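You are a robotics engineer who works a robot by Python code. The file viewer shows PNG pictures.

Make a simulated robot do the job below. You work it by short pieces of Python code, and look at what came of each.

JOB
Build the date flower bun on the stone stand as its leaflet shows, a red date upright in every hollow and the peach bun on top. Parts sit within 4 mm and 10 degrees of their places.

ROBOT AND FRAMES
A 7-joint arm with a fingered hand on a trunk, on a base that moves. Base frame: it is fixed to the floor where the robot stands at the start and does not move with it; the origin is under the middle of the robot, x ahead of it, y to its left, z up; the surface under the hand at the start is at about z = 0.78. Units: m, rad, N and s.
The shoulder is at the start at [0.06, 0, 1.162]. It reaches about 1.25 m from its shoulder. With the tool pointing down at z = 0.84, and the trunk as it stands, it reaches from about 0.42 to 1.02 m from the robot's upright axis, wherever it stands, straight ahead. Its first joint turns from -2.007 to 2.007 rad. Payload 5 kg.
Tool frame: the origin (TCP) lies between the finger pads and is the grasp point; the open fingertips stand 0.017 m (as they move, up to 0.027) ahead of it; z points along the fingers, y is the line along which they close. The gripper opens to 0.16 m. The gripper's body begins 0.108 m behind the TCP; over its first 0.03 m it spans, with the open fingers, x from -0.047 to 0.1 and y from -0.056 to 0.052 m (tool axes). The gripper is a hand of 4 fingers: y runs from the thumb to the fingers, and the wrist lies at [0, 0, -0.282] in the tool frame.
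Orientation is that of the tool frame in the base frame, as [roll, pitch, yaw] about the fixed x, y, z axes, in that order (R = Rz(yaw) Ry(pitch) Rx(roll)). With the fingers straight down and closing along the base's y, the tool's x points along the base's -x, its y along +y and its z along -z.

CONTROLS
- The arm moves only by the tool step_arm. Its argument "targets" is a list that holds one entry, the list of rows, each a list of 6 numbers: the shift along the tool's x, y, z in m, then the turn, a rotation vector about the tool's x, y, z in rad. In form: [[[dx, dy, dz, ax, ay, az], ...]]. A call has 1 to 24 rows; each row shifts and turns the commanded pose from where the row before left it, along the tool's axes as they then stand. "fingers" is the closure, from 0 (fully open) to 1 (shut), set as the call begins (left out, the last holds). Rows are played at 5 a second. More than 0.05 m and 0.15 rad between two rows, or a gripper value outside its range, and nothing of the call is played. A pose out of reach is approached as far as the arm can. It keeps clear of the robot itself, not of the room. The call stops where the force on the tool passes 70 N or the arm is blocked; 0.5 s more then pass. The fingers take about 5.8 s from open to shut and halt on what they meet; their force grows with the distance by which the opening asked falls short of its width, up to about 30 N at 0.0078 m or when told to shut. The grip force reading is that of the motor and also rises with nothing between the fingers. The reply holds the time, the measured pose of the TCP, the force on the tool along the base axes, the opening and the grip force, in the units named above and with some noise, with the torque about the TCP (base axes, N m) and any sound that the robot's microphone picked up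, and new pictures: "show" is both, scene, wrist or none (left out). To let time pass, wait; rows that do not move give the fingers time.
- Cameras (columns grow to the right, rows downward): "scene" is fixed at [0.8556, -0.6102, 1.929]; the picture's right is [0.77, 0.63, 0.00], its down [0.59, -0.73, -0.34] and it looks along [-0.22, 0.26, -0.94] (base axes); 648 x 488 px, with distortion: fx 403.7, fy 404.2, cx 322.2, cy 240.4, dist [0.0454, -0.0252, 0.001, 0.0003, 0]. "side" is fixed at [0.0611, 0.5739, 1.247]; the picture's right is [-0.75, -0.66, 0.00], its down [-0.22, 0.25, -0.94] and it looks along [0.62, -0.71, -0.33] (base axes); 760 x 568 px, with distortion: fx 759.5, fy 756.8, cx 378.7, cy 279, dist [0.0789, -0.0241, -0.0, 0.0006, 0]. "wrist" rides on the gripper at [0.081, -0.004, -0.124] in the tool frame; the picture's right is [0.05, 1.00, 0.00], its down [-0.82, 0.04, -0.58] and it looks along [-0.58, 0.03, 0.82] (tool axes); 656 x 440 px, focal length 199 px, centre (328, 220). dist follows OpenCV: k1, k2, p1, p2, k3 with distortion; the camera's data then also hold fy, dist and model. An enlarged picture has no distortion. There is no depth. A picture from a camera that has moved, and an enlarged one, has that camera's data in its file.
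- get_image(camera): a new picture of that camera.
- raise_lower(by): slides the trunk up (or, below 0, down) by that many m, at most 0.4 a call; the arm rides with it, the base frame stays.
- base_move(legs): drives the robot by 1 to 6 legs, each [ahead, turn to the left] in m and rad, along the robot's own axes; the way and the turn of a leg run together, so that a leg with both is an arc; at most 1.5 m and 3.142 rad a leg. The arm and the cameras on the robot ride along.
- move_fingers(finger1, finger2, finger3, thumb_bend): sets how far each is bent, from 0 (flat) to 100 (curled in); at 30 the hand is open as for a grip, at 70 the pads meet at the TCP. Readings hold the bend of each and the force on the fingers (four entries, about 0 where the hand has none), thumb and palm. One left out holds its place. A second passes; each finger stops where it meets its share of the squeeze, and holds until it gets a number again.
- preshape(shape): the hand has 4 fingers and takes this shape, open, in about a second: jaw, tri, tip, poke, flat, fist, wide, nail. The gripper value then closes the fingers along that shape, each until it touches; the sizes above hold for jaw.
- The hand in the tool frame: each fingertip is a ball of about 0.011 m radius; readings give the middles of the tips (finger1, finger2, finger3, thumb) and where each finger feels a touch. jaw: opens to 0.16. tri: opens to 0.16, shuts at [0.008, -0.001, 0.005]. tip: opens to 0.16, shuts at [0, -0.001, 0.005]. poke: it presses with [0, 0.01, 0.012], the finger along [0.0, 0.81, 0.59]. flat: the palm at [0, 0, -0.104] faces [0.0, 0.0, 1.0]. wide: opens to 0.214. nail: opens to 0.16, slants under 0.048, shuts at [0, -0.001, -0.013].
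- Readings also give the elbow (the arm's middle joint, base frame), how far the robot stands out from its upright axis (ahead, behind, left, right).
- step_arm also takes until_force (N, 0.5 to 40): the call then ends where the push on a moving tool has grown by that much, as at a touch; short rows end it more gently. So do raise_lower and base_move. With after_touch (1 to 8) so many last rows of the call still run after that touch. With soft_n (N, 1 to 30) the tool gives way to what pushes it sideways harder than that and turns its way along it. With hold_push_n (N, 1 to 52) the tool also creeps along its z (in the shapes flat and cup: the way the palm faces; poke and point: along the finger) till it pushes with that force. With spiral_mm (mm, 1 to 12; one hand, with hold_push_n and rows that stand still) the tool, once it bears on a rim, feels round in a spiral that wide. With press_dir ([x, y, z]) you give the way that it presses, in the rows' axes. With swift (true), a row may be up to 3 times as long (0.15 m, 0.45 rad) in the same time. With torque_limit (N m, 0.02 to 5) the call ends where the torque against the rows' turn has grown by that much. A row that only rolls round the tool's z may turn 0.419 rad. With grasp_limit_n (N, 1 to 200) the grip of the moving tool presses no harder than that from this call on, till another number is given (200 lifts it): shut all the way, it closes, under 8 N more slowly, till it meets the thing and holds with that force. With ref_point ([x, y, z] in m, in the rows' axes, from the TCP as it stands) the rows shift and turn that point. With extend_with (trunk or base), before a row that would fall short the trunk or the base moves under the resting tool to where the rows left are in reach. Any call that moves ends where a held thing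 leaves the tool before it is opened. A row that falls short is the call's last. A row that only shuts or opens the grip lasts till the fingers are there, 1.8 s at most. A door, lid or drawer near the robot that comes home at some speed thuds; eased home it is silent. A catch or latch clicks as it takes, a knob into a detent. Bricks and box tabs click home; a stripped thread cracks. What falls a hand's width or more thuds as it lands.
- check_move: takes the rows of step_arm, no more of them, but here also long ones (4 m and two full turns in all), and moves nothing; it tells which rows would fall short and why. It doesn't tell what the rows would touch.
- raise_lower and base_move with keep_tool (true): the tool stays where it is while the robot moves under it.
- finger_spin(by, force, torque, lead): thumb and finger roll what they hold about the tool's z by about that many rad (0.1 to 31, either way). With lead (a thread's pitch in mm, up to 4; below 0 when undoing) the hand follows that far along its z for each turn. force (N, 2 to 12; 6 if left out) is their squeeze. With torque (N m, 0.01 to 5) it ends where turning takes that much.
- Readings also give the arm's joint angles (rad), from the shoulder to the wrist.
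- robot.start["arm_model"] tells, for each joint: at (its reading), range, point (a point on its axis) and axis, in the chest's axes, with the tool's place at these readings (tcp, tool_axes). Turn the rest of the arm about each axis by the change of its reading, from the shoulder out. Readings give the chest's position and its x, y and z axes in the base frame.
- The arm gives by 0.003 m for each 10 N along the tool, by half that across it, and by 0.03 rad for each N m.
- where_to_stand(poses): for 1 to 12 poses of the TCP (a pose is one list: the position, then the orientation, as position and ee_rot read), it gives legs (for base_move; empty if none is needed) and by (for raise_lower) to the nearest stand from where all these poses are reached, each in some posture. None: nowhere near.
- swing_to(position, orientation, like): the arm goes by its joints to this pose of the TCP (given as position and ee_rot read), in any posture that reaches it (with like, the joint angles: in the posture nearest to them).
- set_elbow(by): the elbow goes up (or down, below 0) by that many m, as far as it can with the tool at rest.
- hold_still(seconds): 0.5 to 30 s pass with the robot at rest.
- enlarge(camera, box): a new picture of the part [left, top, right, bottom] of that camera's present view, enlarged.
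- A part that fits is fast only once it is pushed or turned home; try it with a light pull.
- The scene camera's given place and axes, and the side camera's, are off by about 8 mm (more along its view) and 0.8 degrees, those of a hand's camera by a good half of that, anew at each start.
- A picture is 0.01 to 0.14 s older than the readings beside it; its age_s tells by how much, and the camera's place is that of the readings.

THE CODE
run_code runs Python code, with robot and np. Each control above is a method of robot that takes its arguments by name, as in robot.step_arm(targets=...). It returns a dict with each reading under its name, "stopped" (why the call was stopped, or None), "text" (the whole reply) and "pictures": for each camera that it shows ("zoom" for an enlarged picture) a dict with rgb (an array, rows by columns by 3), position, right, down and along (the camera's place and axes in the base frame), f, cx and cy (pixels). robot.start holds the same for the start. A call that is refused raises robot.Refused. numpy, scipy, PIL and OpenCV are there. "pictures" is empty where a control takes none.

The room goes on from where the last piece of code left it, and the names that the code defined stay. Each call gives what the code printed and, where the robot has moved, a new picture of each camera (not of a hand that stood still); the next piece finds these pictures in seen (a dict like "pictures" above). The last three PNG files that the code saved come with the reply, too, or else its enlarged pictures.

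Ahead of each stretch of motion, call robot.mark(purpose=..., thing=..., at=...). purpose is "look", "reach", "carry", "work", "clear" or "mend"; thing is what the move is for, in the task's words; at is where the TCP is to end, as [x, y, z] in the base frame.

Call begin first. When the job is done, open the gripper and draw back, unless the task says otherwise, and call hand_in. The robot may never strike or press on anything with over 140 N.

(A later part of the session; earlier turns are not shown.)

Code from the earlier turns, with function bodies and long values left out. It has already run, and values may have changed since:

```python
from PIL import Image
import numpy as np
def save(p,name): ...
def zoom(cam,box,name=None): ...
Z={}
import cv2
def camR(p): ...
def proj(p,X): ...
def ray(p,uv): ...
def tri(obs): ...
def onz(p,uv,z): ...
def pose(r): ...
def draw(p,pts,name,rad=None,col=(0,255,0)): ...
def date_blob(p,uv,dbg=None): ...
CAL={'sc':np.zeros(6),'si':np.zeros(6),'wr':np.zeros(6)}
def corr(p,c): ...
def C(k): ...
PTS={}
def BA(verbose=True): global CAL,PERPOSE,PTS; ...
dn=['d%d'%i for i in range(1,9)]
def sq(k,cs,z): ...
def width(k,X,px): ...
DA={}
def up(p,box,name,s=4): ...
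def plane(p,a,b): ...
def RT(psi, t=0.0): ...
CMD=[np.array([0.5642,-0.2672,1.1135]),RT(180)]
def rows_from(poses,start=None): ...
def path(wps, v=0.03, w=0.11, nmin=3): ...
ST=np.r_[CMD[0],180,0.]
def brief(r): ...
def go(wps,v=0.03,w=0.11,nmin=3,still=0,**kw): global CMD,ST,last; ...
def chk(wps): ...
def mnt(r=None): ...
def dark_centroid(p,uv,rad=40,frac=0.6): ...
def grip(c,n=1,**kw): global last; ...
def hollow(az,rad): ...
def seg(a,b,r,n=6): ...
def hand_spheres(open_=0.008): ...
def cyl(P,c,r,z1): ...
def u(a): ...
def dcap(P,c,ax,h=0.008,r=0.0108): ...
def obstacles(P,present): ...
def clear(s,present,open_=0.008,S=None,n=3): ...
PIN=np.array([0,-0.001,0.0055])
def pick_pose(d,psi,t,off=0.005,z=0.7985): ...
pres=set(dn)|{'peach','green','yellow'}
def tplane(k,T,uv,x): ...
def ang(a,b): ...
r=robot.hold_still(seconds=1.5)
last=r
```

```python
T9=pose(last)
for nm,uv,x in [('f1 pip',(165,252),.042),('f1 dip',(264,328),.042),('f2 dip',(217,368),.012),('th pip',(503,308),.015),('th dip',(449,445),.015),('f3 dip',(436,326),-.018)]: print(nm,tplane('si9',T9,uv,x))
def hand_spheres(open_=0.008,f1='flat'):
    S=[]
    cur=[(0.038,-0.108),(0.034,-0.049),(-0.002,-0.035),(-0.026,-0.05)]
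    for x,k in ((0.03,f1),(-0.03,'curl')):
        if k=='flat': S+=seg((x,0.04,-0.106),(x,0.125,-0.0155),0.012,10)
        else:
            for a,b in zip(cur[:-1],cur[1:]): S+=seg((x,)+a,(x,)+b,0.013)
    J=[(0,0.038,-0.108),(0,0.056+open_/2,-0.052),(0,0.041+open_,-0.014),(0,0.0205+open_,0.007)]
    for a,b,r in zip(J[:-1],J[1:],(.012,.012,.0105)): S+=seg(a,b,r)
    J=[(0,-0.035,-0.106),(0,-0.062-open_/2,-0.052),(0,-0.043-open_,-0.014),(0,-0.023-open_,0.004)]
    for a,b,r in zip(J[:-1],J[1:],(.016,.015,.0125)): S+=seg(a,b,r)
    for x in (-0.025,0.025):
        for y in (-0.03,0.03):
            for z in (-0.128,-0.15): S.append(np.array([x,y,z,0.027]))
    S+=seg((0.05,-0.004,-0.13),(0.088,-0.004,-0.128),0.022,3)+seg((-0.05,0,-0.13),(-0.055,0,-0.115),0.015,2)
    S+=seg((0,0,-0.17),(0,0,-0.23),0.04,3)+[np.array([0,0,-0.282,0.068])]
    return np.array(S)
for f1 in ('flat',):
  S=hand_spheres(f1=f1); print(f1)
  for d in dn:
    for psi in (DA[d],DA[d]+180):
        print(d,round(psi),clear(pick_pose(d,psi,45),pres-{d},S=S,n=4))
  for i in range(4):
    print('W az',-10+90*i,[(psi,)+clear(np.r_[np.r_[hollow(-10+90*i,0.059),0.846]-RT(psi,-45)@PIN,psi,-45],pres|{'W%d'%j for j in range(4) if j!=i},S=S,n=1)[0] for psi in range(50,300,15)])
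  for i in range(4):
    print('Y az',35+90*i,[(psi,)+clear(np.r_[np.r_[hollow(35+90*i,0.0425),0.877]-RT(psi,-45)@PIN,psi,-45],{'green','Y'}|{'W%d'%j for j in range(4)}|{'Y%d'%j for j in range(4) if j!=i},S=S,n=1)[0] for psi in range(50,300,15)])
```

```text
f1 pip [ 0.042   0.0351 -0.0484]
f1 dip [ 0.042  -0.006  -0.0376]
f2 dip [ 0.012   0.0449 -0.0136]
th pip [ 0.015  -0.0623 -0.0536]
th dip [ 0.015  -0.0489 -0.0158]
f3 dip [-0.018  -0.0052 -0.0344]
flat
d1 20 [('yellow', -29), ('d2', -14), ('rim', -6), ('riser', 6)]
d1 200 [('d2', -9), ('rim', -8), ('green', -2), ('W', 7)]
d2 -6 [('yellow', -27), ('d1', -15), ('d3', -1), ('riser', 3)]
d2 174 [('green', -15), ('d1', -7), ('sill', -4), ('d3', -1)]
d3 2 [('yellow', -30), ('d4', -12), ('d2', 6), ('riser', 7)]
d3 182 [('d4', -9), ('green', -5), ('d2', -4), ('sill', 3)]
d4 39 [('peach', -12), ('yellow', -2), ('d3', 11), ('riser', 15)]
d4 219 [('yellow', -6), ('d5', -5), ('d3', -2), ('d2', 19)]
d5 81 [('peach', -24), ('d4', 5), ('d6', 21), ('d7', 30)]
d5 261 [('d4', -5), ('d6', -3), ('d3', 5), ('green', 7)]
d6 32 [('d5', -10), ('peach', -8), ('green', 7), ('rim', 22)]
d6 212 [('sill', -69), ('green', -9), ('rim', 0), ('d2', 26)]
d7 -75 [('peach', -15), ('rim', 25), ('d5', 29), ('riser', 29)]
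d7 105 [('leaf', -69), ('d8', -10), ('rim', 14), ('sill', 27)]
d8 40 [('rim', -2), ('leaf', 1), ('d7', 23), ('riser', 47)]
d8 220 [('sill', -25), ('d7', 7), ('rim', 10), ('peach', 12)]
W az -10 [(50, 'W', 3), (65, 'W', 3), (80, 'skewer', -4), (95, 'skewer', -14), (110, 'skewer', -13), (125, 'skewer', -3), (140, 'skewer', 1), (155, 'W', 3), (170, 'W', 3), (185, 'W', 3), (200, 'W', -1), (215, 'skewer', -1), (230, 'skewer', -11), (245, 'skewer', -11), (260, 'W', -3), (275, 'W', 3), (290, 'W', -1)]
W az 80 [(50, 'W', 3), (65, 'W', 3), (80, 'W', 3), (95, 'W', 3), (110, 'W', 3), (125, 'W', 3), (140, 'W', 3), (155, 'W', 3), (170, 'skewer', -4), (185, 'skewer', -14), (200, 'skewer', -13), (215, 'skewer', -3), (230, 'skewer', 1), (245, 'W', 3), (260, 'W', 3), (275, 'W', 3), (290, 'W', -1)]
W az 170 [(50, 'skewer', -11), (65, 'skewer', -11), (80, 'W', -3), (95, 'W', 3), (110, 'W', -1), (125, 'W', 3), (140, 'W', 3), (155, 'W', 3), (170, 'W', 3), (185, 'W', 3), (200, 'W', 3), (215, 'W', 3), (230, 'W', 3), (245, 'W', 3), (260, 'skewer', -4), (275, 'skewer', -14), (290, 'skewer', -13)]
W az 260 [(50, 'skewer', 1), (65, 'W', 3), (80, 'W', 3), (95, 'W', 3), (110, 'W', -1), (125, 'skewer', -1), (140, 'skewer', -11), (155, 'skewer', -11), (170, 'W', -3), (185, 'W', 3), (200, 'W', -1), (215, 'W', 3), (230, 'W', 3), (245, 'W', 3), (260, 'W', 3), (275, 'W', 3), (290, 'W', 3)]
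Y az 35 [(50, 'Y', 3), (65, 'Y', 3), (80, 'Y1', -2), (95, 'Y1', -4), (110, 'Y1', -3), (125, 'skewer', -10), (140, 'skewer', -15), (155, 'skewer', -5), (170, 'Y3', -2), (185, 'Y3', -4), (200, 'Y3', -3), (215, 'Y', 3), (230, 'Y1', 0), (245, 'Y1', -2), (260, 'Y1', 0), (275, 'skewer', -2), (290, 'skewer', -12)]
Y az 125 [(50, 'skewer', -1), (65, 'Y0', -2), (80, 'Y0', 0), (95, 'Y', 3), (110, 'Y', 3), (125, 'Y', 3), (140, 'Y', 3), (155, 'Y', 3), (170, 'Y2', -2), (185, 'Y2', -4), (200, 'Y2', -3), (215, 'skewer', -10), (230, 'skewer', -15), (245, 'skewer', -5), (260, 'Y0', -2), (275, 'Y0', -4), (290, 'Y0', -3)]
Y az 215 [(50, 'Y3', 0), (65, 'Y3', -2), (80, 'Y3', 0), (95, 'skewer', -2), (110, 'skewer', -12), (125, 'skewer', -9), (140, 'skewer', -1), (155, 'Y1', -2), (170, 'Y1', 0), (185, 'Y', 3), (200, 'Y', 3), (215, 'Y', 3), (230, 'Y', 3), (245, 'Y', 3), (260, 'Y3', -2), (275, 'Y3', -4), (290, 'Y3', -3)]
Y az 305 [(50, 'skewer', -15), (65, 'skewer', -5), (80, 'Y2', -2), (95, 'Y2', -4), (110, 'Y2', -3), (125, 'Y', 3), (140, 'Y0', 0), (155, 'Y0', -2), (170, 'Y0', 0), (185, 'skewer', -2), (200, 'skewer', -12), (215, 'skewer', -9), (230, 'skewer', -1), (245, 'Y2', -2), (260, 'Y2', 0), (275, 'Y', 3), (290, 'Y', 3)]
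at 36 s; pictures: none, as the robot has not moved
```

```python
Z['wr9_t']=zoom('wrist',[200,0,480,190],'a.png')
Z['si_rim']=zoom('side',[290,335,420,440],'b.png')
print([onz(C('sc_d1'),uv,0.793) for uv in [(420,0),(648,213),(648,368),(520,488)]])
_obs=obstacles
def obstacles(P,present):
    D=_obs(P,present)
    if 'peach' in present:
        c=PTS['pt']; D['peach']=np.min([np.linalg.norm(P-[c[0],c[1],z],axis=1)-r for z,r in [(0.805,0.026),(0.815,0.0205),(0.826,0.012),(0.835,0.005)]],0)
    return D
import itertools
def best(d,present,f1,ts,op=0.005):
    S=hand_spheres(op,f1); out=[]
    for psi in (DA[d],DA[d]+180):
        for t in ts:
            c=clear(pick_pose(d,psi,t),present-{d},S=S,n=3); out.append((c[0][1],round(psi),t,c))
    return sorted(out,reverse=True)
for f1,ts in (('flat',(30,35,40,45)),('curl',(25,35,45,-25,-35,-45))):
    print(f1)
    for d in dn:
        for o in best(d,pres,f1,ts)[:4]: print('  ',d,o)
```

```text
[array([ 0.7072, -0.0287,  0.793 ]), array([ 0.8447, -0.0487,  0.793 ]), array([ 0.8851, -0.1081,  0.793 ]), array([ 0.8734, -0.1871,  0.793 ])]
flat
   d1 (-7, 200, 45, [('d2', -7), ('rim', -6), ('green', -2)])
   d1 (-7, 200, 40, [('d2', -7), ('rim', -6), ('green', 2)])
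   d1 (-7, 200, 35, [('d2', -7), ('rim', -6), ('green', 7)])
   d1 (-7, 200, 30, [('d2', -7), ('rim', -6), ('green', 9)])
   d2 (-5, 174, 30, [('d1', -5), ('green', -2), ('d3', 1)])
   d2 (-7, 174, 35, [('green', -7), ('d1', -5), ('d3', 1)])
   d2 (-11, 174, 40, [('green', -11), ('d1', -5), ('d3', 1)])
   d2 (-15, 174, 45, [('green', -15), ('d1', -5), ('sill', -4)])
   d3 (-8, 182, 45, [('d4', -8), ('green', -5), ('d2', -2)])
   d3 (-8, 182, 40, [('d4', -8), ('d2', -1), ('green', 0)])
   d3 (-8, 182, 35, [('d4', -8), ('d2', 0), ('green', 6)])
   d3 (-8, 182, 30, [('d4', -8), ('d2', 1), ('green', 11)])
   d4 (-2, 39, 45, [('peach', -2), ('yellow', 0), ('d3', 12)])
   d4 (-5, 39, 40, [('peach', -5), ('yellow', -2), ('d3', 12)])
   d4 (-6, 219, 45, [('yellow', -6), ('d5', -4), ('d3', -3)])
   d4 (-7, 219, 40, [('yellow', -7), ('d5', -3), ('d3', -2)])
   d5 (-1, 261, 30, [('d4', -1), ('d6', 2), ('d3', 16)])
   d5 (-2, 261, 35, [('d4', -2), ('d6', 0), ('d3', 12)])
   d5 (-3, 261, 45, [('d4', -3), ('d6', -3), ('d3', 5)])
   d5 (-3, 261, 40, [('d4', -3), ('d6', -2), ('d3', 9)])
   d6 (3, 32, 30, [('d5', 3), ('green', 6), ('peach', 8)])
   d6 (-1, 32, 35, [('d5', -1), ('peach', 5), ('green', 7)])
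   d6 (-6, 32, 40, [('d5', -6), ('peach', 3), ('green', 8)])
   d6 (-10, 32, 45, [('d5', -10), ('peach', 1), ('green', 9)])
   d7 (-4, -75, 30, [('peach', -4), ('rim', 28), ('riser', 32)])
   d7 (-7, -75, 35, [('peach', -7), ('rim', 28), ('riser', 31)])
   d7 (-10, -75, 40, [('peach', -10), ('rim', 28), ('riser', 30)])
   d7 (-13, -75, 45, [('peach', -13), ('rim', 28), ('d5', 29)])
   d8 (10, 220, 30, [('d7', 10), ('rim', 14), ('sill', 15)])
   d8 (5, 40, 30, [('rim', 5), ('leaf', 10), ('d7', 23)])
   d8 (4, 40, 35, [('rim', 4), ('leaf', 7), ('d7', 24)])
   d8 (2, 40, 40, [('rim', 2), ('leaf', 4), ('d7', 24)])
curl
   d1 (-7, 200, 45, [('d2', -7), ('rim', -6), ('green', -2)])
   d1 (-7, 200, 35, [('d2', -7), ('rim', -6), ('green', 7)])
   d1 (-7, 200, 25, [('d2', -7), ('rim', -6), ('green', 12)])
   d1 (-7, 20, -25, [('rim', -7), ('d2', -6), ('green', 13)])
   d2 (-5, 174, 25, [('d1', -5), ('d3', 1), ('green', 2)])
   d2 (-6, -6, -25, [('d1', -6), ('green', 2), ('d3', 4)])
   d2 (-7, 174, 35, [('green', -7), ('d1', -5), ('d3', 1)])
   d2 (-7, -6, -35, [('green', -7), ('d1', -6), ('d3', 4)])
   d3 (-7, 2, -25, [('d4', -7), ('d2', -1), ('green', 18)])
   d3 (-7, 2, -35, [('d4', -7), ('d2', -3), ('green', 8)])
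   d3 (-7, 2, -45, [('d4', -7), ('d2', -5), ('green', -3)])
   d3 (-8, 182, 45, [('d4', -8), ('green', -5), ('d2', -2)])
   d4 (4, 219, -45, [('yellow', 4), ('riser', 11), ('d3', 12)])
   d4 (2, 219, -35, [('yellow', 2), ('d3', 12), ('d5', 23)])
   d4 (1, 219, -25, [('yellow', 1), ('d3', 12), ('d5', 22)])
   d4 (0, 219, 25, [('d3', 0), ('d5', 2), ('yellow', 8)])
   d5 (-1, 261, 25, [('d4', -1), ('d6', 3), ('d3', 20)])
   d5 (-1, 261, -25, [('peach', -1), ('d4', 9), ('d6', 22)])
   d5 (-2, 261, 35, [('d4', -2), ('d6', 0), ('d3', 12)])
   d5 (-3, 261, 45, [('d4', -3), ('d6', -3), ('d3', 5)])
   d6 (8, 212, -25, [('d5', 8), ('green', 8), ('peach', 17)])
   d6 (5, 32, 25, [('green', 5), ('d5', 7), ('peach', 11)])
   d6 (-1, 212, -35, [('d5', -1), ('peach', 8), ('green', 10)])
   d6 (-1, 32, 35, [('d5', -1), ('peach', 5), ('green', 7)])
   d7 (5, -75, -25, [('leaf', 5), ('d8', 6), ('rim', 19)])
   d7 (4, 105, 25, [('leaf', 4), ('d8', 6), ('rim', 22)])
   d7 (-1, -75, 25, [('peach', -1), ('rim', 28), ('d8', 39)])
   d7 (-7, 105, -25, [('peach', -7), ('rim', 31), ('riser', 38)])
   d8 (11, 220, 25, [('d7', 11), ('rim', 14), ('sill', 26)])
   d8 (9, 40, -25, [('d7', 9), ('rim', 15), ('sill', 25)])
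   d8 (5, 40, 25, [('rim', 5), ('leaf', 13), ('d7', 23)])
   d8 (4, 220, -25, [('rim', 4), ('leaf', 20), ('d7', 24)])
at 36 s; pictures: a.png, b.png
```

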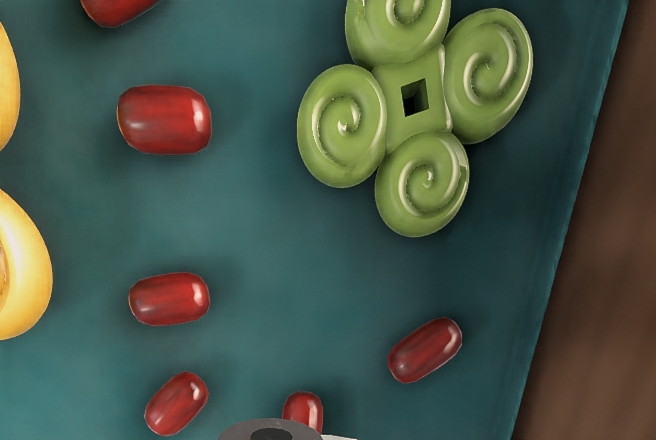

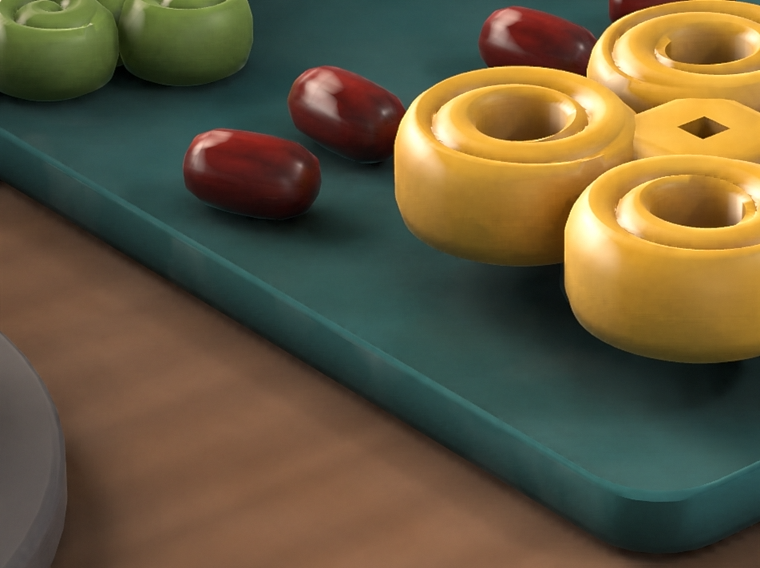

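```python
Z['si_l2']=zoom('side',[445,100,525,160],'a.png')
print([onz(C('sc_d2'),uv,0.793) for uv in [(0,420),(60,488),(375,488),(648,222)]])
TC=np.array([[0.476,-0.440],[0.537,-0.005],[0.892,-0.0565],[0.828,-0.490]])
def rcyl(P,c,r,z1,e=0.006): return cyl(P,c,r-e,z1-e)-e
_obs2=obstacles
def obstacles(P,present):
    D=_obs2(P,present)
    if 'green' in present: D['green']=np.min([rcyl(P,PTS['gc']+0.026*u(11.5+90*i),0.018,0.808) for i in range(4)],0)
    if 'yellow' in present: D['yellow']=np.min([rcyl(P,PTS['yc']+0.0425*u(37.3+90*i),0.0305,0.829) for i in range(4)],0)
    D['W']=np.min([rcyl(P,hollow(-10+90*i,0.059),0.0415,0.831) for i in range(4)],0)
    return D
def best(d,present,f1,ts,op=0.004,n=1):
    S=hand_spheres(op,f1); res=[]
    for psi0 in (DA[d],DA[d]+180):
        for t in ts:
            out=[]
            for sk in (-5,0,5):
                for off in (0.002,0.005):
                    s=pick_pose(d,psi0+sk,t,off); c=clear(s,present-{d},S=S,n=3); out.append((c[0][1],-abs(sk),off,round(psi0),sk,t,c))
            res.append(max(out))
    return sorted(res,reverse=True)
for gone,ds in [((),('d4','d5','d6','d7','d8')),(('d6','d8'),('d4','d5','d7')),(('d6','d8','d4'),('d3','d5')),(('d6','d8','d5'),('d4',))]:
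    print('gone',gone)
    for d in ds:
        for o in best(d,pres-set(gone),'flat',(25,32,40,-27))[:4]: print('  ',d,o[2:])
S=hand_spheres(0.004,'flat')
for t in (-50,-58,-65,63):
  for i in range(4):
    print(t,'W az',-10+90*i,[psi for psi in (range(30,330,10) if t<0 else range(-150,150,10)) if clear(np.r_[np.r_[hollow(-10+90*i,0.059),0.847]-RT(psi,t)@PIN,psi,t],pres|{'W%d'%j for j in range(4) if j!=i},S=S,n=1)[0][1]>=3])
```

```text
[array([ 0.7276, -0.4745,  0.793 ]), array([ 0.759 , -0.4793,  0.793 ]), array([ 0.8439, -0.4092,  0.793 ]), array([ 0.8617, -0.2717,  0.793 ])]
gone ()
   d4 (0.005, 39, -5, 40, [('yellow', -4), ('peach', 4), ('d3', 10)])
   d4 (0.005, 39, -5, 32, [('yellow', -4), ('peach', -1), ('d3', 10)])
   d4 (0.002, 219, -5, 40, [('yellow', -4), ('d3', -2), ('d5', 2)])
   d4 (0.005, 219, -5, 32, [('yellow', -5), ('d3', -3), ('d5', 2)])
   d5 (0.002, 261, 5, -27, [('d4', 11), ('riser', 12), ('peach', 13)])
   d5 (0.005, 261, -5, 25, [('d4', 1), ('d6', 6), ('d3', 21)])
   d5 (0.005, 261, -5, 40, [('d4', 0), ('d6', 1), ('d3', 13)])
   d5 (0.005, 261, -5, 32, [('d4', 0), ('d6', 4), ('d3', 18)])
   d6 (0.002, 32, 5, 25, [('d5', 10), ('peach', 10), ('green', 15)])
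   d6 (0.002, 32, 5, 32, [('d5', 4), ('peach', 5), ('green', 16)])
   d6 (0.002, 212, 5, 25, [('green', 2), ('sill', 3), ('rim', 7)])
   d6 (0.002, 32, 5, 40, [('d5', -3), ('peach', -1), ('green', 16)])
   d7 (0.002, 105, -5, -27, [('rim', 15), ('peach', 17), ('d8', 38)])
   d7 (0.002, 105, 0, 25, [('d8', 6), ('leaf', 6), ('rim', 21)])
   d7 (0.002, -75, -5, -27, [('leaf', 4), ('rim', 17), ('riser', 33)])
   d7 (0.005, -75, 5, 25, [('peach', 3), ('rim', 28), ('d8', 37)])
   d8 (0.002, 220, 0, 25, [('d7', 14), ('rim', 15), ('riser', 20)])
   d8 (0.002, 40, 5, -27, [('d7', 14), ('rim', 18), ('sill', 28)])
   d8 (0.002, 220, 0, 32, [('d7', 11), ('sill', 12), ('rim', 15)])
   d8 (0.002, 40, 5, 25, [('rim', 10), ('leaf', 10), ('d7', 23)])
gone ('d6', 'd8')
   d4 (0.005, 39, -5, 40, [('yellow', -4), ('peach', 4), ('d3', 10)])
   d4 (0.005, 39, -5, 32, [('yellow', -4), ('peach', -1), ('d3', 10)])
   d4 (0.002, 219, -5, 40, [('yellow', -4), ('d3', -2), ('d5', 2)])
   d4 (0.005, 219, -5, 32, [('yellow', -5), ('d3', -3), ('d5', 2)])
   d5 (0.002, 261, 5, -27, [('d4', 11), ('riser', 12), ('peach', 13)])
   d5 (0.005, 261, -5, 25, [('d4', 1), ('d3', 21), ('yellow', 26)])
   d5 (0.005, 261, -5, 40, [('d4', 0), ('d3', 13), ('green', 17)])
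   d5 (0.005, 261, -5, 32, [('d4', 0), ('d3', 18), ('yellow', 22)])
   d7 (0.002, 105, -5, -27, [('rim', 15), ('peach', 17), ('riser', 38)])
   d7 (0.002, 105, -5, 25, [('leaf', 11), ('rim', 20), ('peach', 36)])
   d7 (0.002, -75, -5, -27, [('leaf', 4), ('rim', 17), ('riser', 33)])
   d7 (0.005, -75, 5, 25, [('peach', 3), ('rim', 28), ('riser', 41)])
gone ('d6', 'd8', 'd4')
   d3 (0.002, 182, -5, 25, [('d2', 3), ('green', 20), ('d1', 23)])
   d3 (0.005, 182, -5, 32, [('d2', 2), ('green', 12), ('d5', 19)])
   d3 (0.002, 182, 0, 40, [('d2', 0), ('green', 4), ('d5', 15)])
   d3 (0.005, 2, 0, -27, [('d2', -1), ('peach', 8), ('d5', 20)])
   d5 (0.002, 261, -5, 25, [('d3', 22), ('peach', 26), ('yellow', 28)])
   d5 (0.005, 261, -5, 32, [('d3', 18), ('yellow', 22), ('green', 25)])
   d5 (0.005, 261, -5, 40, [('d3', 13), ('green', 17), ('yellow', 18)])
   d5 (0.002, 261, 5, -27, [('riser', 12), ('peach', 13), ('rim', 43)])
gone ('d6', 'd8', 'd5')
   d4 (0.005, 39, -5, 40, [('yellow', -4), ('peach', 4), ('d3', 10)])
   d4 (0.005, 39, -5, 32, [('yellow', -4), ('peach', -1), ('d3', 10)])
   d4 (0.002, 219, -5, 40, [('yellow', -4), ('d3', -2), ('riser', 24)])
   d4 (0.005, 219, -5, 32, [('yellow', -5), ('d3', -3), ('riser', 22)])
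-50 W az -10 [40, 50, 60, 70, 140, 150, 160, 170, 180, 270, 310]
-50 W az 80 [40, 50, 60, 70, 80, 90, 100, 110, 120, 130, 140, 150, 160, 230, 240, 250, 260, 270]
-50 W az 170 [90, 130, 140, 150, 160, 170, 180, 190, 200, 210, 220, 230, 240, 250, 320]
-50 W az 260 [50, 60, 70, 80, 90, 180, 220, 230, 240, 250, 260, 270, 280, 290, 300, 310, 320]
-58 W az -10 [40, 50, 60, 70, 150]
-58 W az 80 [40, 50, 60, 70, 80, 90, 100, 110, 120, 130, 140, 150, 160, 240]
-58 W az 170 [130, 140, 150, 160, 170, 180, 190, 200, 210, 220, 230, 240, 250]
-58 W az 260 [60, 220, 230, 260, 270, 280, 290, 300, 310, 320]
-65 W az -10 []
-65 W az 80 [40, 50, 60, 70, 80, 90, 100, 110, 120, 130, 140]
-65 W az 170 [130, 140, 150, 160, 170, 180, 190, 200, 210, 220, 230]
-65 W az 260 [220, 280, 290, 300, 310]
63 W az -10 []
63 W az 80 []
63 W az 170 []
63 W az 260 []
at 36 s; pictures: a.png
```

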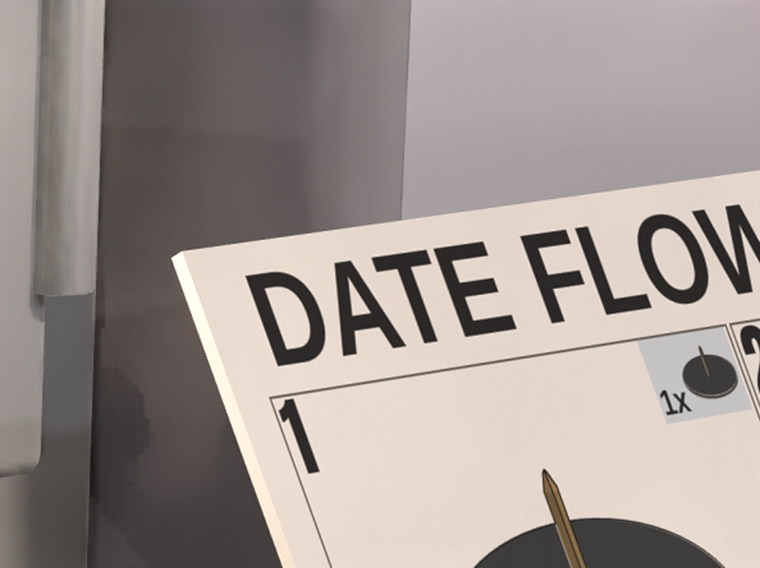

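```python
print('leaf top',tri([(C('si_l2'),(178,255)),(C('sc_l'),(612,157))]))
PIN=np.array([0,0.0,0.005])
def place_pose(xy,z,psi,t): return np.r_[np.r_[xy,z]-RT(psi,t)@PIN,psi,t]
def upz(s,h): s=np.array(s,float); s[2]+=h; return s
def dense(wps):
    out=[];a=ST
    for b in wps:
        n=int(np.ceil(max(np.abs(b[3:]-a[3:]).max()/45,1))); out+=[a+(b-a)*k/n for k in range(1,n+1)]; a=b
    return out
WH=[hollow(-10+90*i,0.0593) for i in range(4)]
p6=pick_pose('d6',36,30,0.004); p8=pick_pose('d8',44,35,0.004); p7=pick_pose('d7',102,25,0.004); p5=pick_pose('d5',257,40,0.004)
for nm,w in [('d6 left',[p6,place_pose(WH[1],0.847,85,-60)]),('d8 far',[p8,place_pose(WH[0],0.847,62,-55)]),('d7 near',[p7,place_pose(WH[2],0.847,185,-65)]),
             ('d5 right',[place_pose(WH[2],0.847,185,-65),p5,place_pose(WH[3],0.847,228,-50)])]:
    print(nm); chk(dense(w))
```

```text
leaf top (array([ 0.8548, -0.5497,  1.0454]), [np.float64(0.17), np.float64(0.17)])
d6 left
every row is in reach
fingertips at the last pose, as now bent (base frame): [[0.72, 0.266, 0.849], [0.769, 0.196, 0.846], [0.717, 0.231, 0.898], [0.715, 0.208, 0.85]]
d8 far
every row is in reach
fingertips at the last pose, as now bent (base frame): [[0.795, 0.2, 0.854], [0.814, 0.117, 0.846], [0.777, 0.165, 0.9], [0.768, 0.149, 0.85]]
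d7 near
every row is in reach
fingertips at the last pose, as now bent (base frame): [[0.611, 0.121, 0.843], [0.671, 0.182, 0.846], [0.642, 0.124, 0.895], [0.669, 0.126, 0.849]]
d5 right
every row is in reach
fingertips at the last pose, as now bent (base frame): [[0.698, 0.02, 0.86], [0.7, 0.104, 0.845], [0.727, 0.052, 0.902], [0.737, 0.063, 0.851]]
at 36 s; pictures: scene, wrist, side
```

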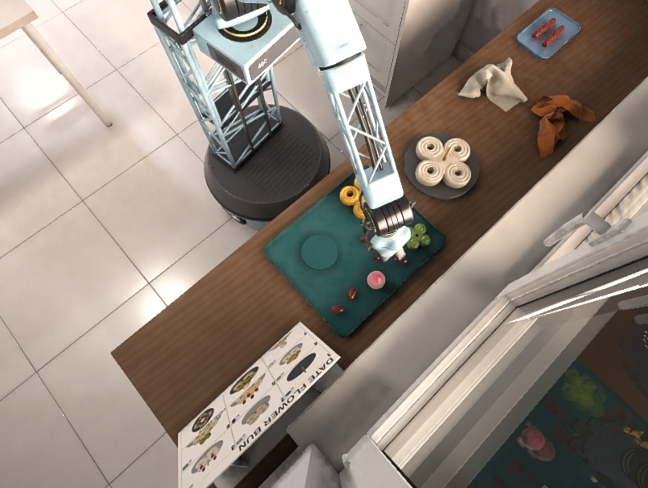

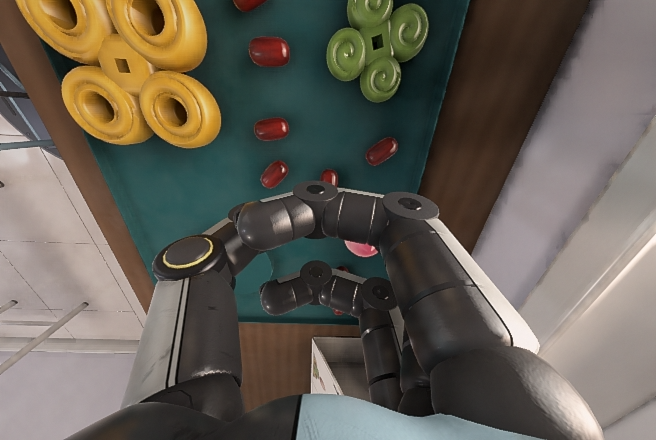

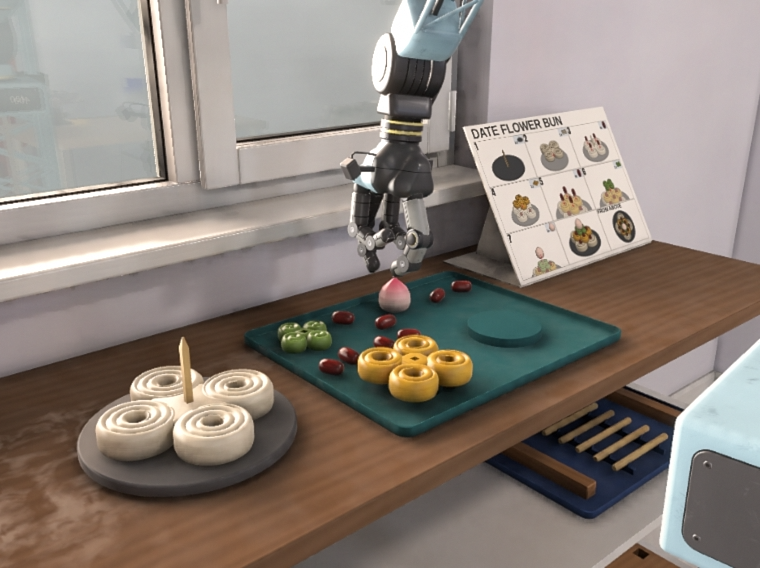

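```python
def pclear(wps,present,v=0.03,w=0.11,op=0.006,start=None,extra=None,show=True):
    S=hand_spheres(op,'flat')
    if extra is not None: S=np.r_[S,extra]
    P=path([ST if start is None else start]+list(wps),v/2,w/2); m={}
    for i,s in enumerate(P):
        for k,c in clear(s,present,S=S,n=30):
            if k not in m or c<m[k][0]: m[k]=(c,round((i+1)/len(P),2))
    o=sorted(m.items(),key=lambda kv:kv[1])[:6]
    if show: print('clear',o,'rows',len(path([ST if start is None else start]+list(wps),v,w)))
    return o[0][1][0]
def fingers(**kw):
    global last
    r=robot.move_fingers(**kw); last=r; brief(r); print('  tips',r['fingertips'],r['bend']); return r
w=[(0.80,-0.212,0.875,48,25),upz(p6,0.035)]
if pclear(w,pres)>5:
    robot.mark(purpose='reach',thing='red date',at=[float(v) for v in p6[:3]])
    fingers(finger1=0,thumb_bend=61)
    r=go(w,v=0.012,w=0.05); mnt(); print(r['fingertips'],r['bend'])
    Z['si10']=zoom('side',[290,205,450,335],'a.png')
```

```text
clear [('sill', (6, 0.72)), ('d6', (23, 1.0)), ('peach', (29, 1.0)), ('green', (29, 1.0)), ('d5', (36, 1.0)), ('rim', (37, 1.0))] rows 10
stop None t 37.1 pos [0.7565, -0.2266, 0.8891] err [-0.5 -1.6 -0.9] rerr [-0.1  -0.02  0.27]
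  F [0.5, 0.3, 0.4] T [0.01, 0.02, -0.02] gap 0.028 grip 0.0 ff [0.0, 0.0, 0.0, 0.1, 0.0, 0.0] q [0.38, 0.815, 0.019, 1.569, 0.171, 0.798, -0.354]
  tips [[0.0299, -0.0164, -0.034], [-0.0002, 0.0286, 0.0074], [-0.0295, -0.0254, -0.0524], [-0.0005, -0.021, -0.0043]] [90.0, 61.0, 100.0, 62.0]
stop None t 41.6 pos [0.816, -0.2044, 0.8386] err [ 0.7 -0.9  0.8] rerr [-0.02  0.17  0.31]
  F [0.5, -0.1, 0.0] T [-0.06, 0.02, -0.01] gap 0.0873 grip 0.1 ff [0.1, 0.1, 0.0, 0.0, 0.0, 0.1] q [0.593, 0.902, 0.241, 1.676, 0.714, 0.426, -0.159]
[[0.0311, 0.0665, 0.0006], [-0.0002, 0.0286, 0.0074], [-0.0293, -0.0253, -0.0537], [-0.0005, -0.0306, 0.0043]] [42.0, 61.0, 100.0, 61.0]
at 42 s; pictures: scene, wrist, side, a.png
```

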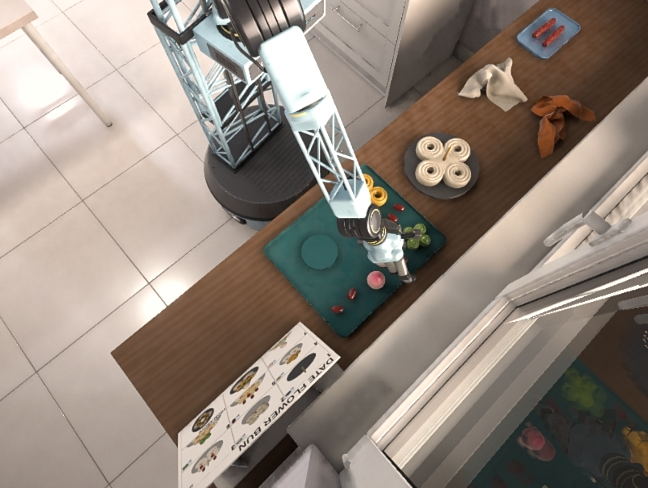

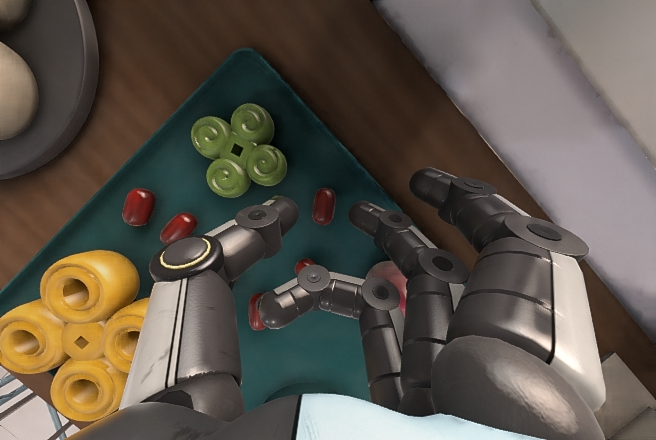

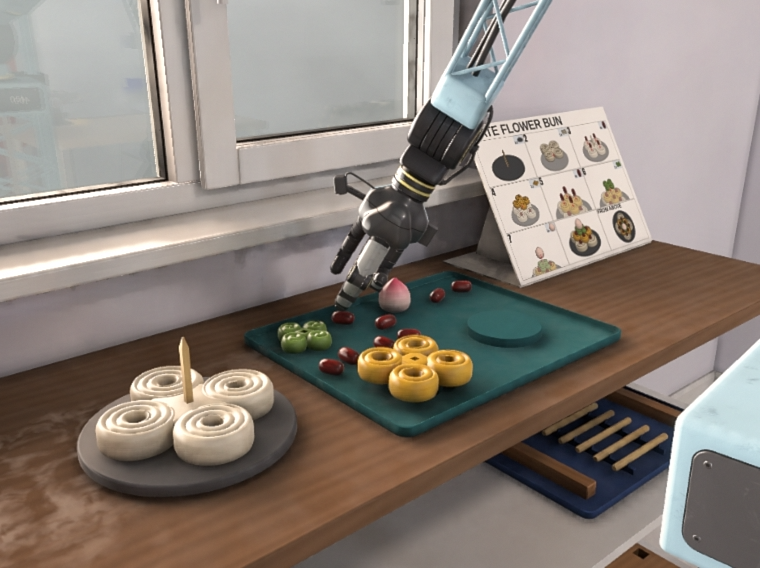

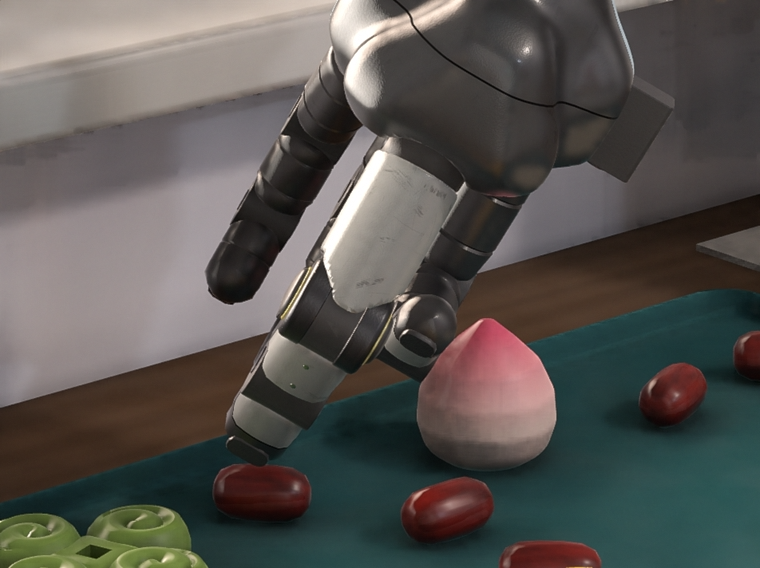

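```python
T10=pose(last)
print([tplane('si10',T10,uv,0)[0] for uv in [(0,0)]] and '')
def tplaneY(k,T,uv,y):
    o,d=ray(C(k),uv); o=T[1].T@(o-T[0]); d=T[1].T@d; return o+d*(y-o[1])/d[1]
print('box',[tplaneY('si10',T10,uv,0) for uv in [(626,182),(675,100)]],'nail',tplaneY('si10',T10,(255,465),-0.03))
Z['si10b']=zoom('side',[320,160,460,265]); 
print('cam',[tplaneY('si10b',T10,uv,-0.004) for uv in [(75,90),(75,185),(150,185)]]); save(Z['si10b'],'b.png')
# date silhouette model fit
PROF=np.array([(-0.01725,0.003),(-0.0155,0.0068),(-0.011,0.0096),(0,0.0104),(0.011,0.0096),(0.0155,0.0068),(0.01725,0.003)])
def date_pts(c,ax,prof=None):
    prof=PROF if prof is None else prof
    ax=ax/np.linalg.norm(ax); e1=np.cross(ax,[0.3,0.5,0.81]); e1/=np.linalg.norm(e1); e2=np.cross(ax,e1)
    th=np.linspace(0,2*np.pi,32,endpoint=False)
    return np.concatenate([c+h*ax+r*(np.outer(np.cos(th),e1)+np.outer(np.sin(th),e2)) for h,r in prof])
def zat(cam,key,X,half):
    p=robot.get_image(camera=cam)['pictures'][cam]; q=corr(p,CAL[key[:2]]); c=camR(q)@(X-q['position']); x,y=c[:2]/c[2]
    if 'dist' in p: k=p['dist']; r2=x*x+y*y; s=1+k[0]*r2+k[1]*r2*r2; x*=s; y*=s
    uu,vv=p['f']*x+p['cx'],p.get('fy',p['f'])*y+p['cy']; h=p['f']*half/c[2]; H,W=p['rgb'].shape[:2]; hw=h*W/H
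    Z[key]=zoom(cam,[int(max(0,uu-hw)),int(max(0,vv-h)),int(min(W,uu+hw)),int(min(H,vv+h))]); return C(key)
def outline(im,p,pts,col=(0,255,0)):
    h=cv2.convexHull(np.round(proj(p,pts)*16).astype(np.int32)); cv2.polylines(im,[h],True,col,1,cv2.LINE_AA,4)
p=zat('wrist','wr10',PTS['d6'],0.035); im=p['rgb'].copy(); outline(im,p,date_pts(PTS['d6'],u(DA['d6']))); Image.fromarray(im).save('a.png')
```

```text
box [array([-0.0664,  0.    , -0.1247]), array([-0.0657,  0.    , -0.1579])] nail [-0.006  -0.03    0.0201]
cam [array([ 0.1027, -0.004 , -0.1469]), array([ 0.0903, -0.004 , -0.1241]), array([ 0.0728, -0.004 , -0.1346])]
at 42 s; pictures: b.png, a.png
```

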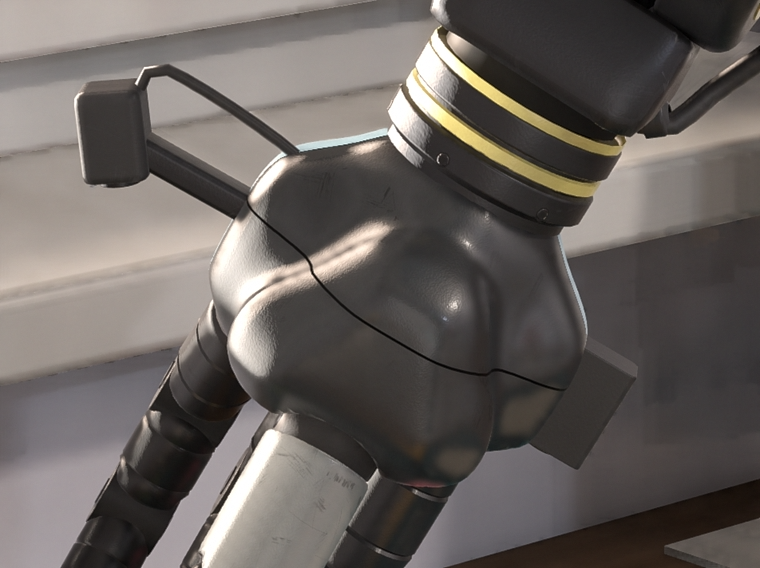

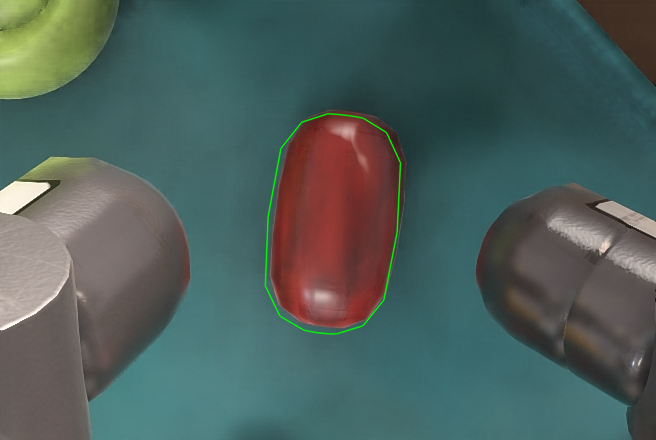

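```python
PROF=np.array([(-0.017,0.003),(-0.0153,0.0068),(-0.011,0.0095),(0,0.0102),(0.011,0.0095),(0.0153,0.0068),(0.017,0.003)])
def resync(r,e=np.zeros(3)):
    global ST,CMD
    ST[:3]=np.array(r['position'])-e; CMD=[ST[:3].copy(),RT(ST[3],ST[4])]
p6=pick_pose('d6',34,30,0.004); p6[:3]+=np.array([0.0003,0.0003,0])
r=go([upz(p6,0.008),p6],v=0.005,until_force=3); mnt(); print(r['text'])
if r['stopped']: resync(r)
p=zat('wrist','wr11',PTS['d6'],0.035); save(p,'a.png'); p=zat('side','si11',PTS['d6']+[-0.02,0,0.01],0.05); save(p,'b.png')
```

```text
stop stopped in row 9: the force on the tool changed by as much as was asked; the commanded pose now lies on the row's line, as far along as the tool got t 44.0 pos [0.8168, -0.2031, 0.8042] err [ 1.4 -0.1  1.4] rerr [0.06 0.22 0.37]
  F [0.2, 0.0, 1.5] T [0.02, 0.0, 0.06] gap 0.1106 grip 0.2 ff [0.1, 0.0, 0.0, 0.0, 1.0, 0.0] q [0.607, 0.956, 0.264, 1.67, 0.735, 0.365, -0.176]
time_s: 44.0
position: [0.8168, -0.2031, 0.8042]
ee_rot: [-3.138, -0.521, 0.598]
wrist_force: [0.2, 0.0, 1.5]
wrist_torque: [0.02, 0.0, 0.06]
finger_gap: 0.1106
grip_force: 0.2
shape: fingers
bend: [30.0, 62.0, 100.0, 61.0]
finger forces: [0.1, 0.0, 0.0, 0.0, 1.0, 0.0]
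fingertips: [[0.0302, 0.0913, -0.0006], [0.0002, 0.0288, 0.0056], [-0.0293, -0.0253, -0.0537], [-0.0005, -0.0306, 0.0043]]
touch: [-, -, -, [-0.008, -0.0351, 0.0196]]
joint angles: [0.607, 0.956, 0.264, 1.67, 0.735, 0.365, -0.176]
elbow: [0.4207, -0.2385, 1.4145]
joints allow a turn about the tool's z of: [3.491, -4.363]
trunk travel left (down, up): [-0.517, 0.473]
robot x, y, heading: [-0.001, -0.002, 0.002]
stands out: [0.906, 0.31, 0.35, 0.35]
chest position: [0.0002, -0.0002, 1.1611]
chest axes: [[1.0, 0.0, -0.0001], [0.0, 1.0, 0.0001], [0.0001, -0.0001, 1.0]]
stopped in row 9: the force on the tool changed by as much as was asked; the commanded pose now lies on the row's line, as far along as the tool got
at 44 s; pictures: scene, wrist, side, a.png, b.png
```

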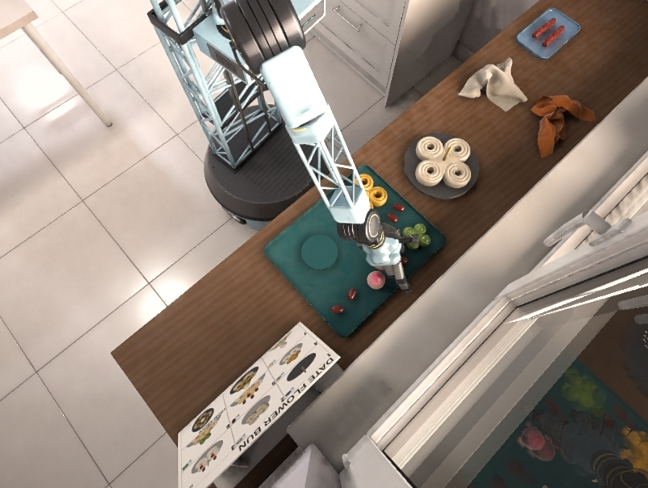

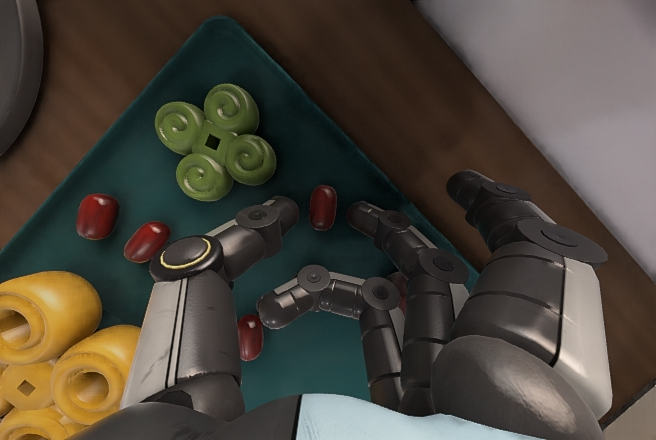

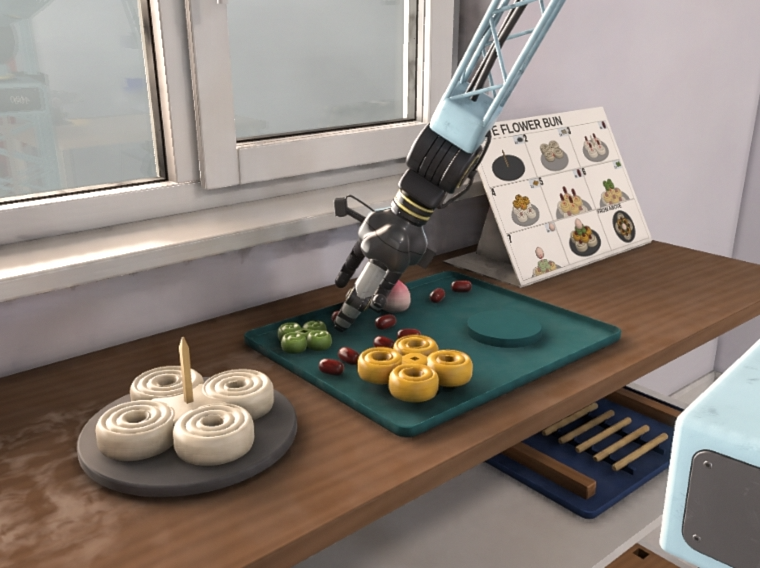

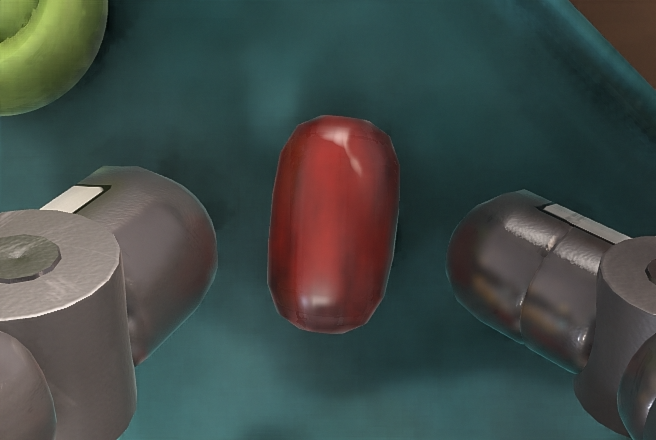

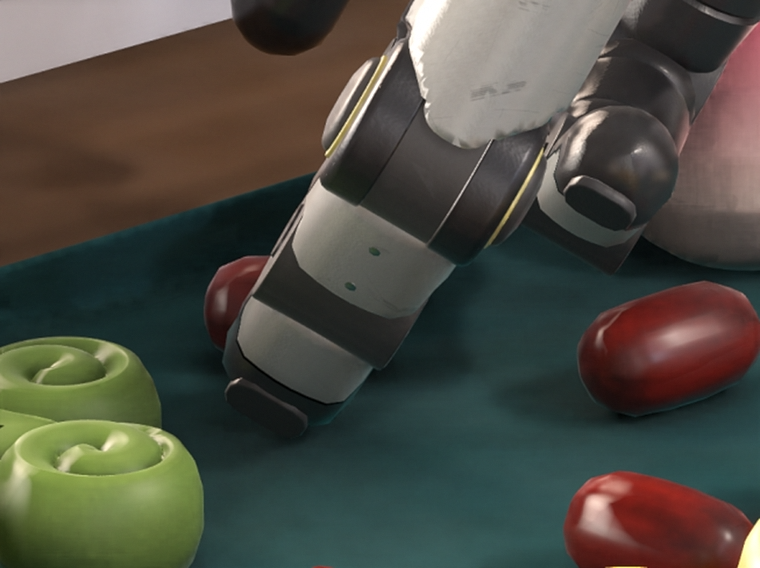

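```python
ST[:2]=p6[:2]; CMD[0]=ST[:3].copy()
r=go([upz(ST,0.0005)],nmin=1,grasp_limit_n=7)
r=fingers(finger2=70,thumb_bend=70); print(r.get('touch'))
p=zat('wrist','wr11',PTS['d6'],0.035); save(p,'a.png'); p=zat('side','si11',PTS['d6']+[-0.02,0,0.01],0.05); save(p,'b.png')
```

```text
stop None t 44.9 pos [0.8165, -0.2032, 0.8047] err [ 1.1 -0.2  0. ] rerr [0.15 0.28 0.42]
  F [0.1, -0.5, 1.6] T [0.05, 0.03, 0.0] gap 0.1158 grip 0.7 ff [0.1, 0.0, 0.0, 0.1, 1.8, 0.1] q [0.607, 0.956, 0.264, 1.67, 0.735, 0.367, -0.176]
stop None t 46.2 pos [0.8151, -0.2037, 0.8052] err [-0.3 -0.7  0.5] rerr [0.15 0.28 0.42]
  F [-1.8, 0.3, 2.0] T [0.03, 0.02, 0.0] gap 0.12 grip 1.1 ff [0.1, 1.0, 0.0, 0.0, 1.6, 0.0] q [0.607, 0.955, 0.264, 1.67, 0.735, 0.367, -0.176]
  tips [[0.0296, 0.1022, -0.0028], [0.0002, 0.0229, 0.0077], [-0.0293, -0.0253, -0.0537], [-0.0007, -0.029, 0.0054]] [22.0, 63.0, 100.0, 63.0]
[None, [-0.0058, 0.0218, 0.0202], None, [-0.0084, -0.0323, 0.0203]]
at 46 s; pictures: scene, wrist, side, a.png, b.png
```

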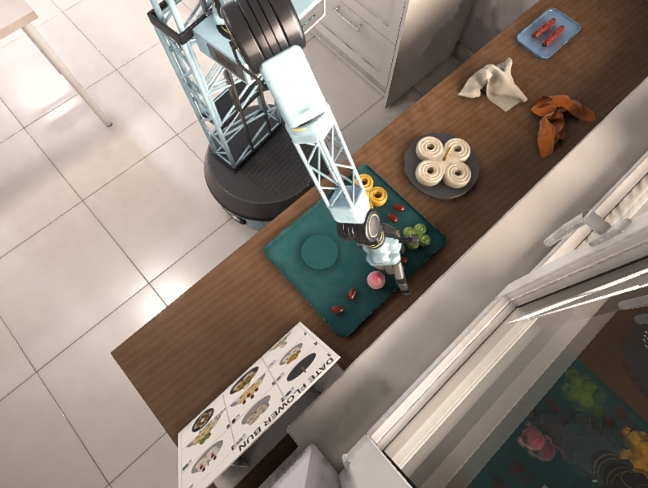

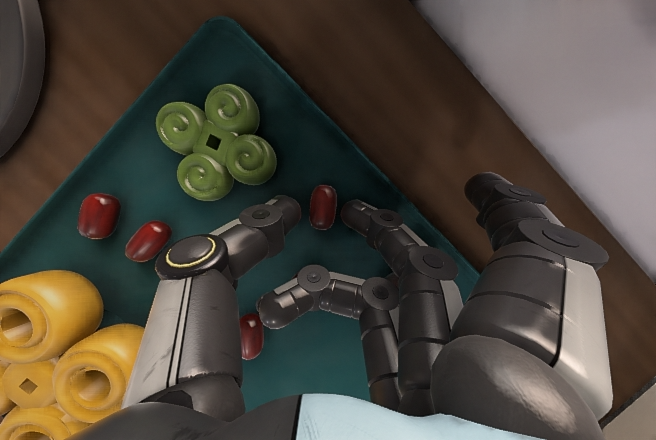

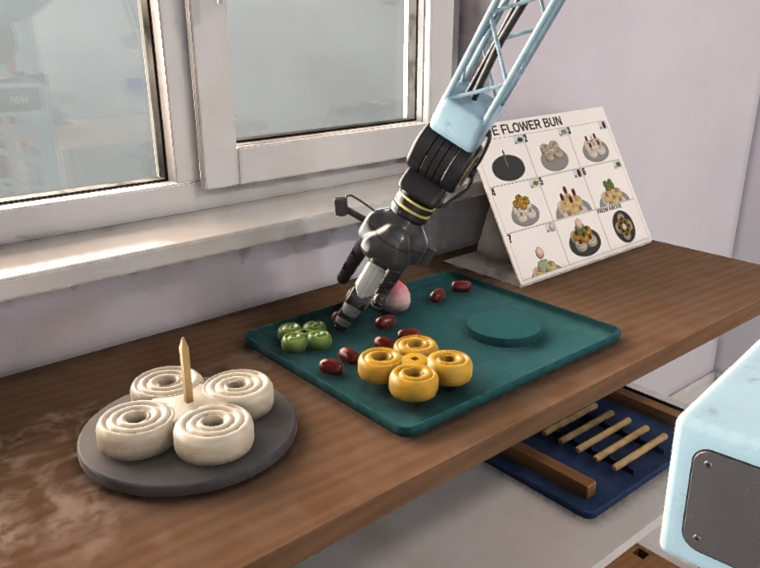

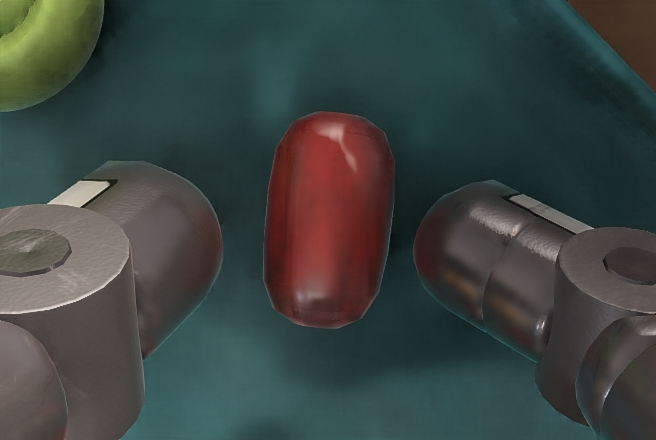

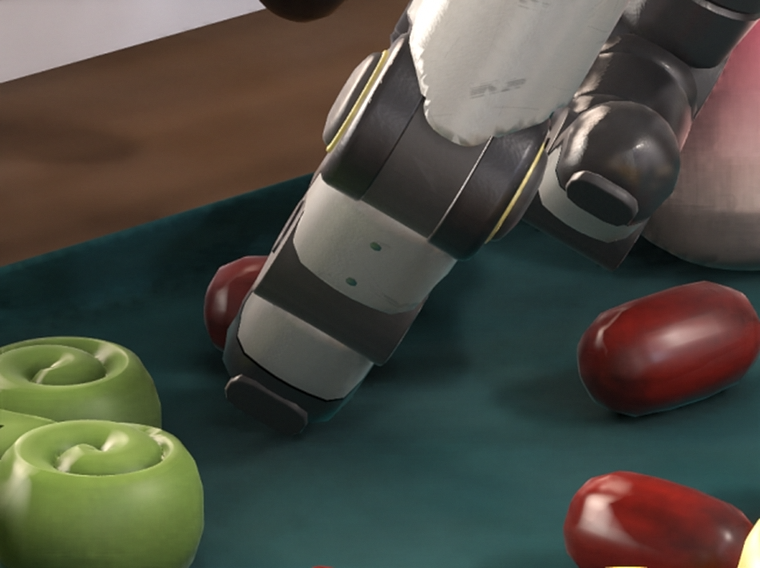

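```python
r=go([upz(ST,0.0012)],nmin=1,still=4); print(r['fingertips'],r['bend'],r.get('touch'))
p=zat('wrist','wr11',PTS['d6'],0.035); save(p,'a.png'); p=zat('side','si11',PTS['d6']+[-0.02,0,0.01],0.05); save(p,'b.png')
```

```text
stop stopped in row 3: the held thing left the tool; the commanded pose is now the measured one t 47.0 pos [0.8147, -0.2038, 0.8057] err [-0.7 -0.8 -0.2] rerr [-0.02  0.17  0.31]
  F [0.6, -0.6, 1.9] T [-0.01, -0.04, -0.03] gap 0.1221 grip 1.2 ff [0.0, 1.5, 0.1, 0.0, 0.0, 0.0] q [0.609, 0.953, 0.265, 1.674, 0.735, 0.363, -0.178]
[[0.0301, 0.1043, -0.0033], [-0.0004, 0.0224, 0.0095], [-0.0293, -0.0253, -0.0537], [-0.0007, -0.029, 0.0054]] [19.0, 63.0, 100.0, 63.0] [None, [-0.0061, 0.0216, 0.0201], None, None]
at 47 s; pictures: scene, wrist, side, a.png, b.png
```

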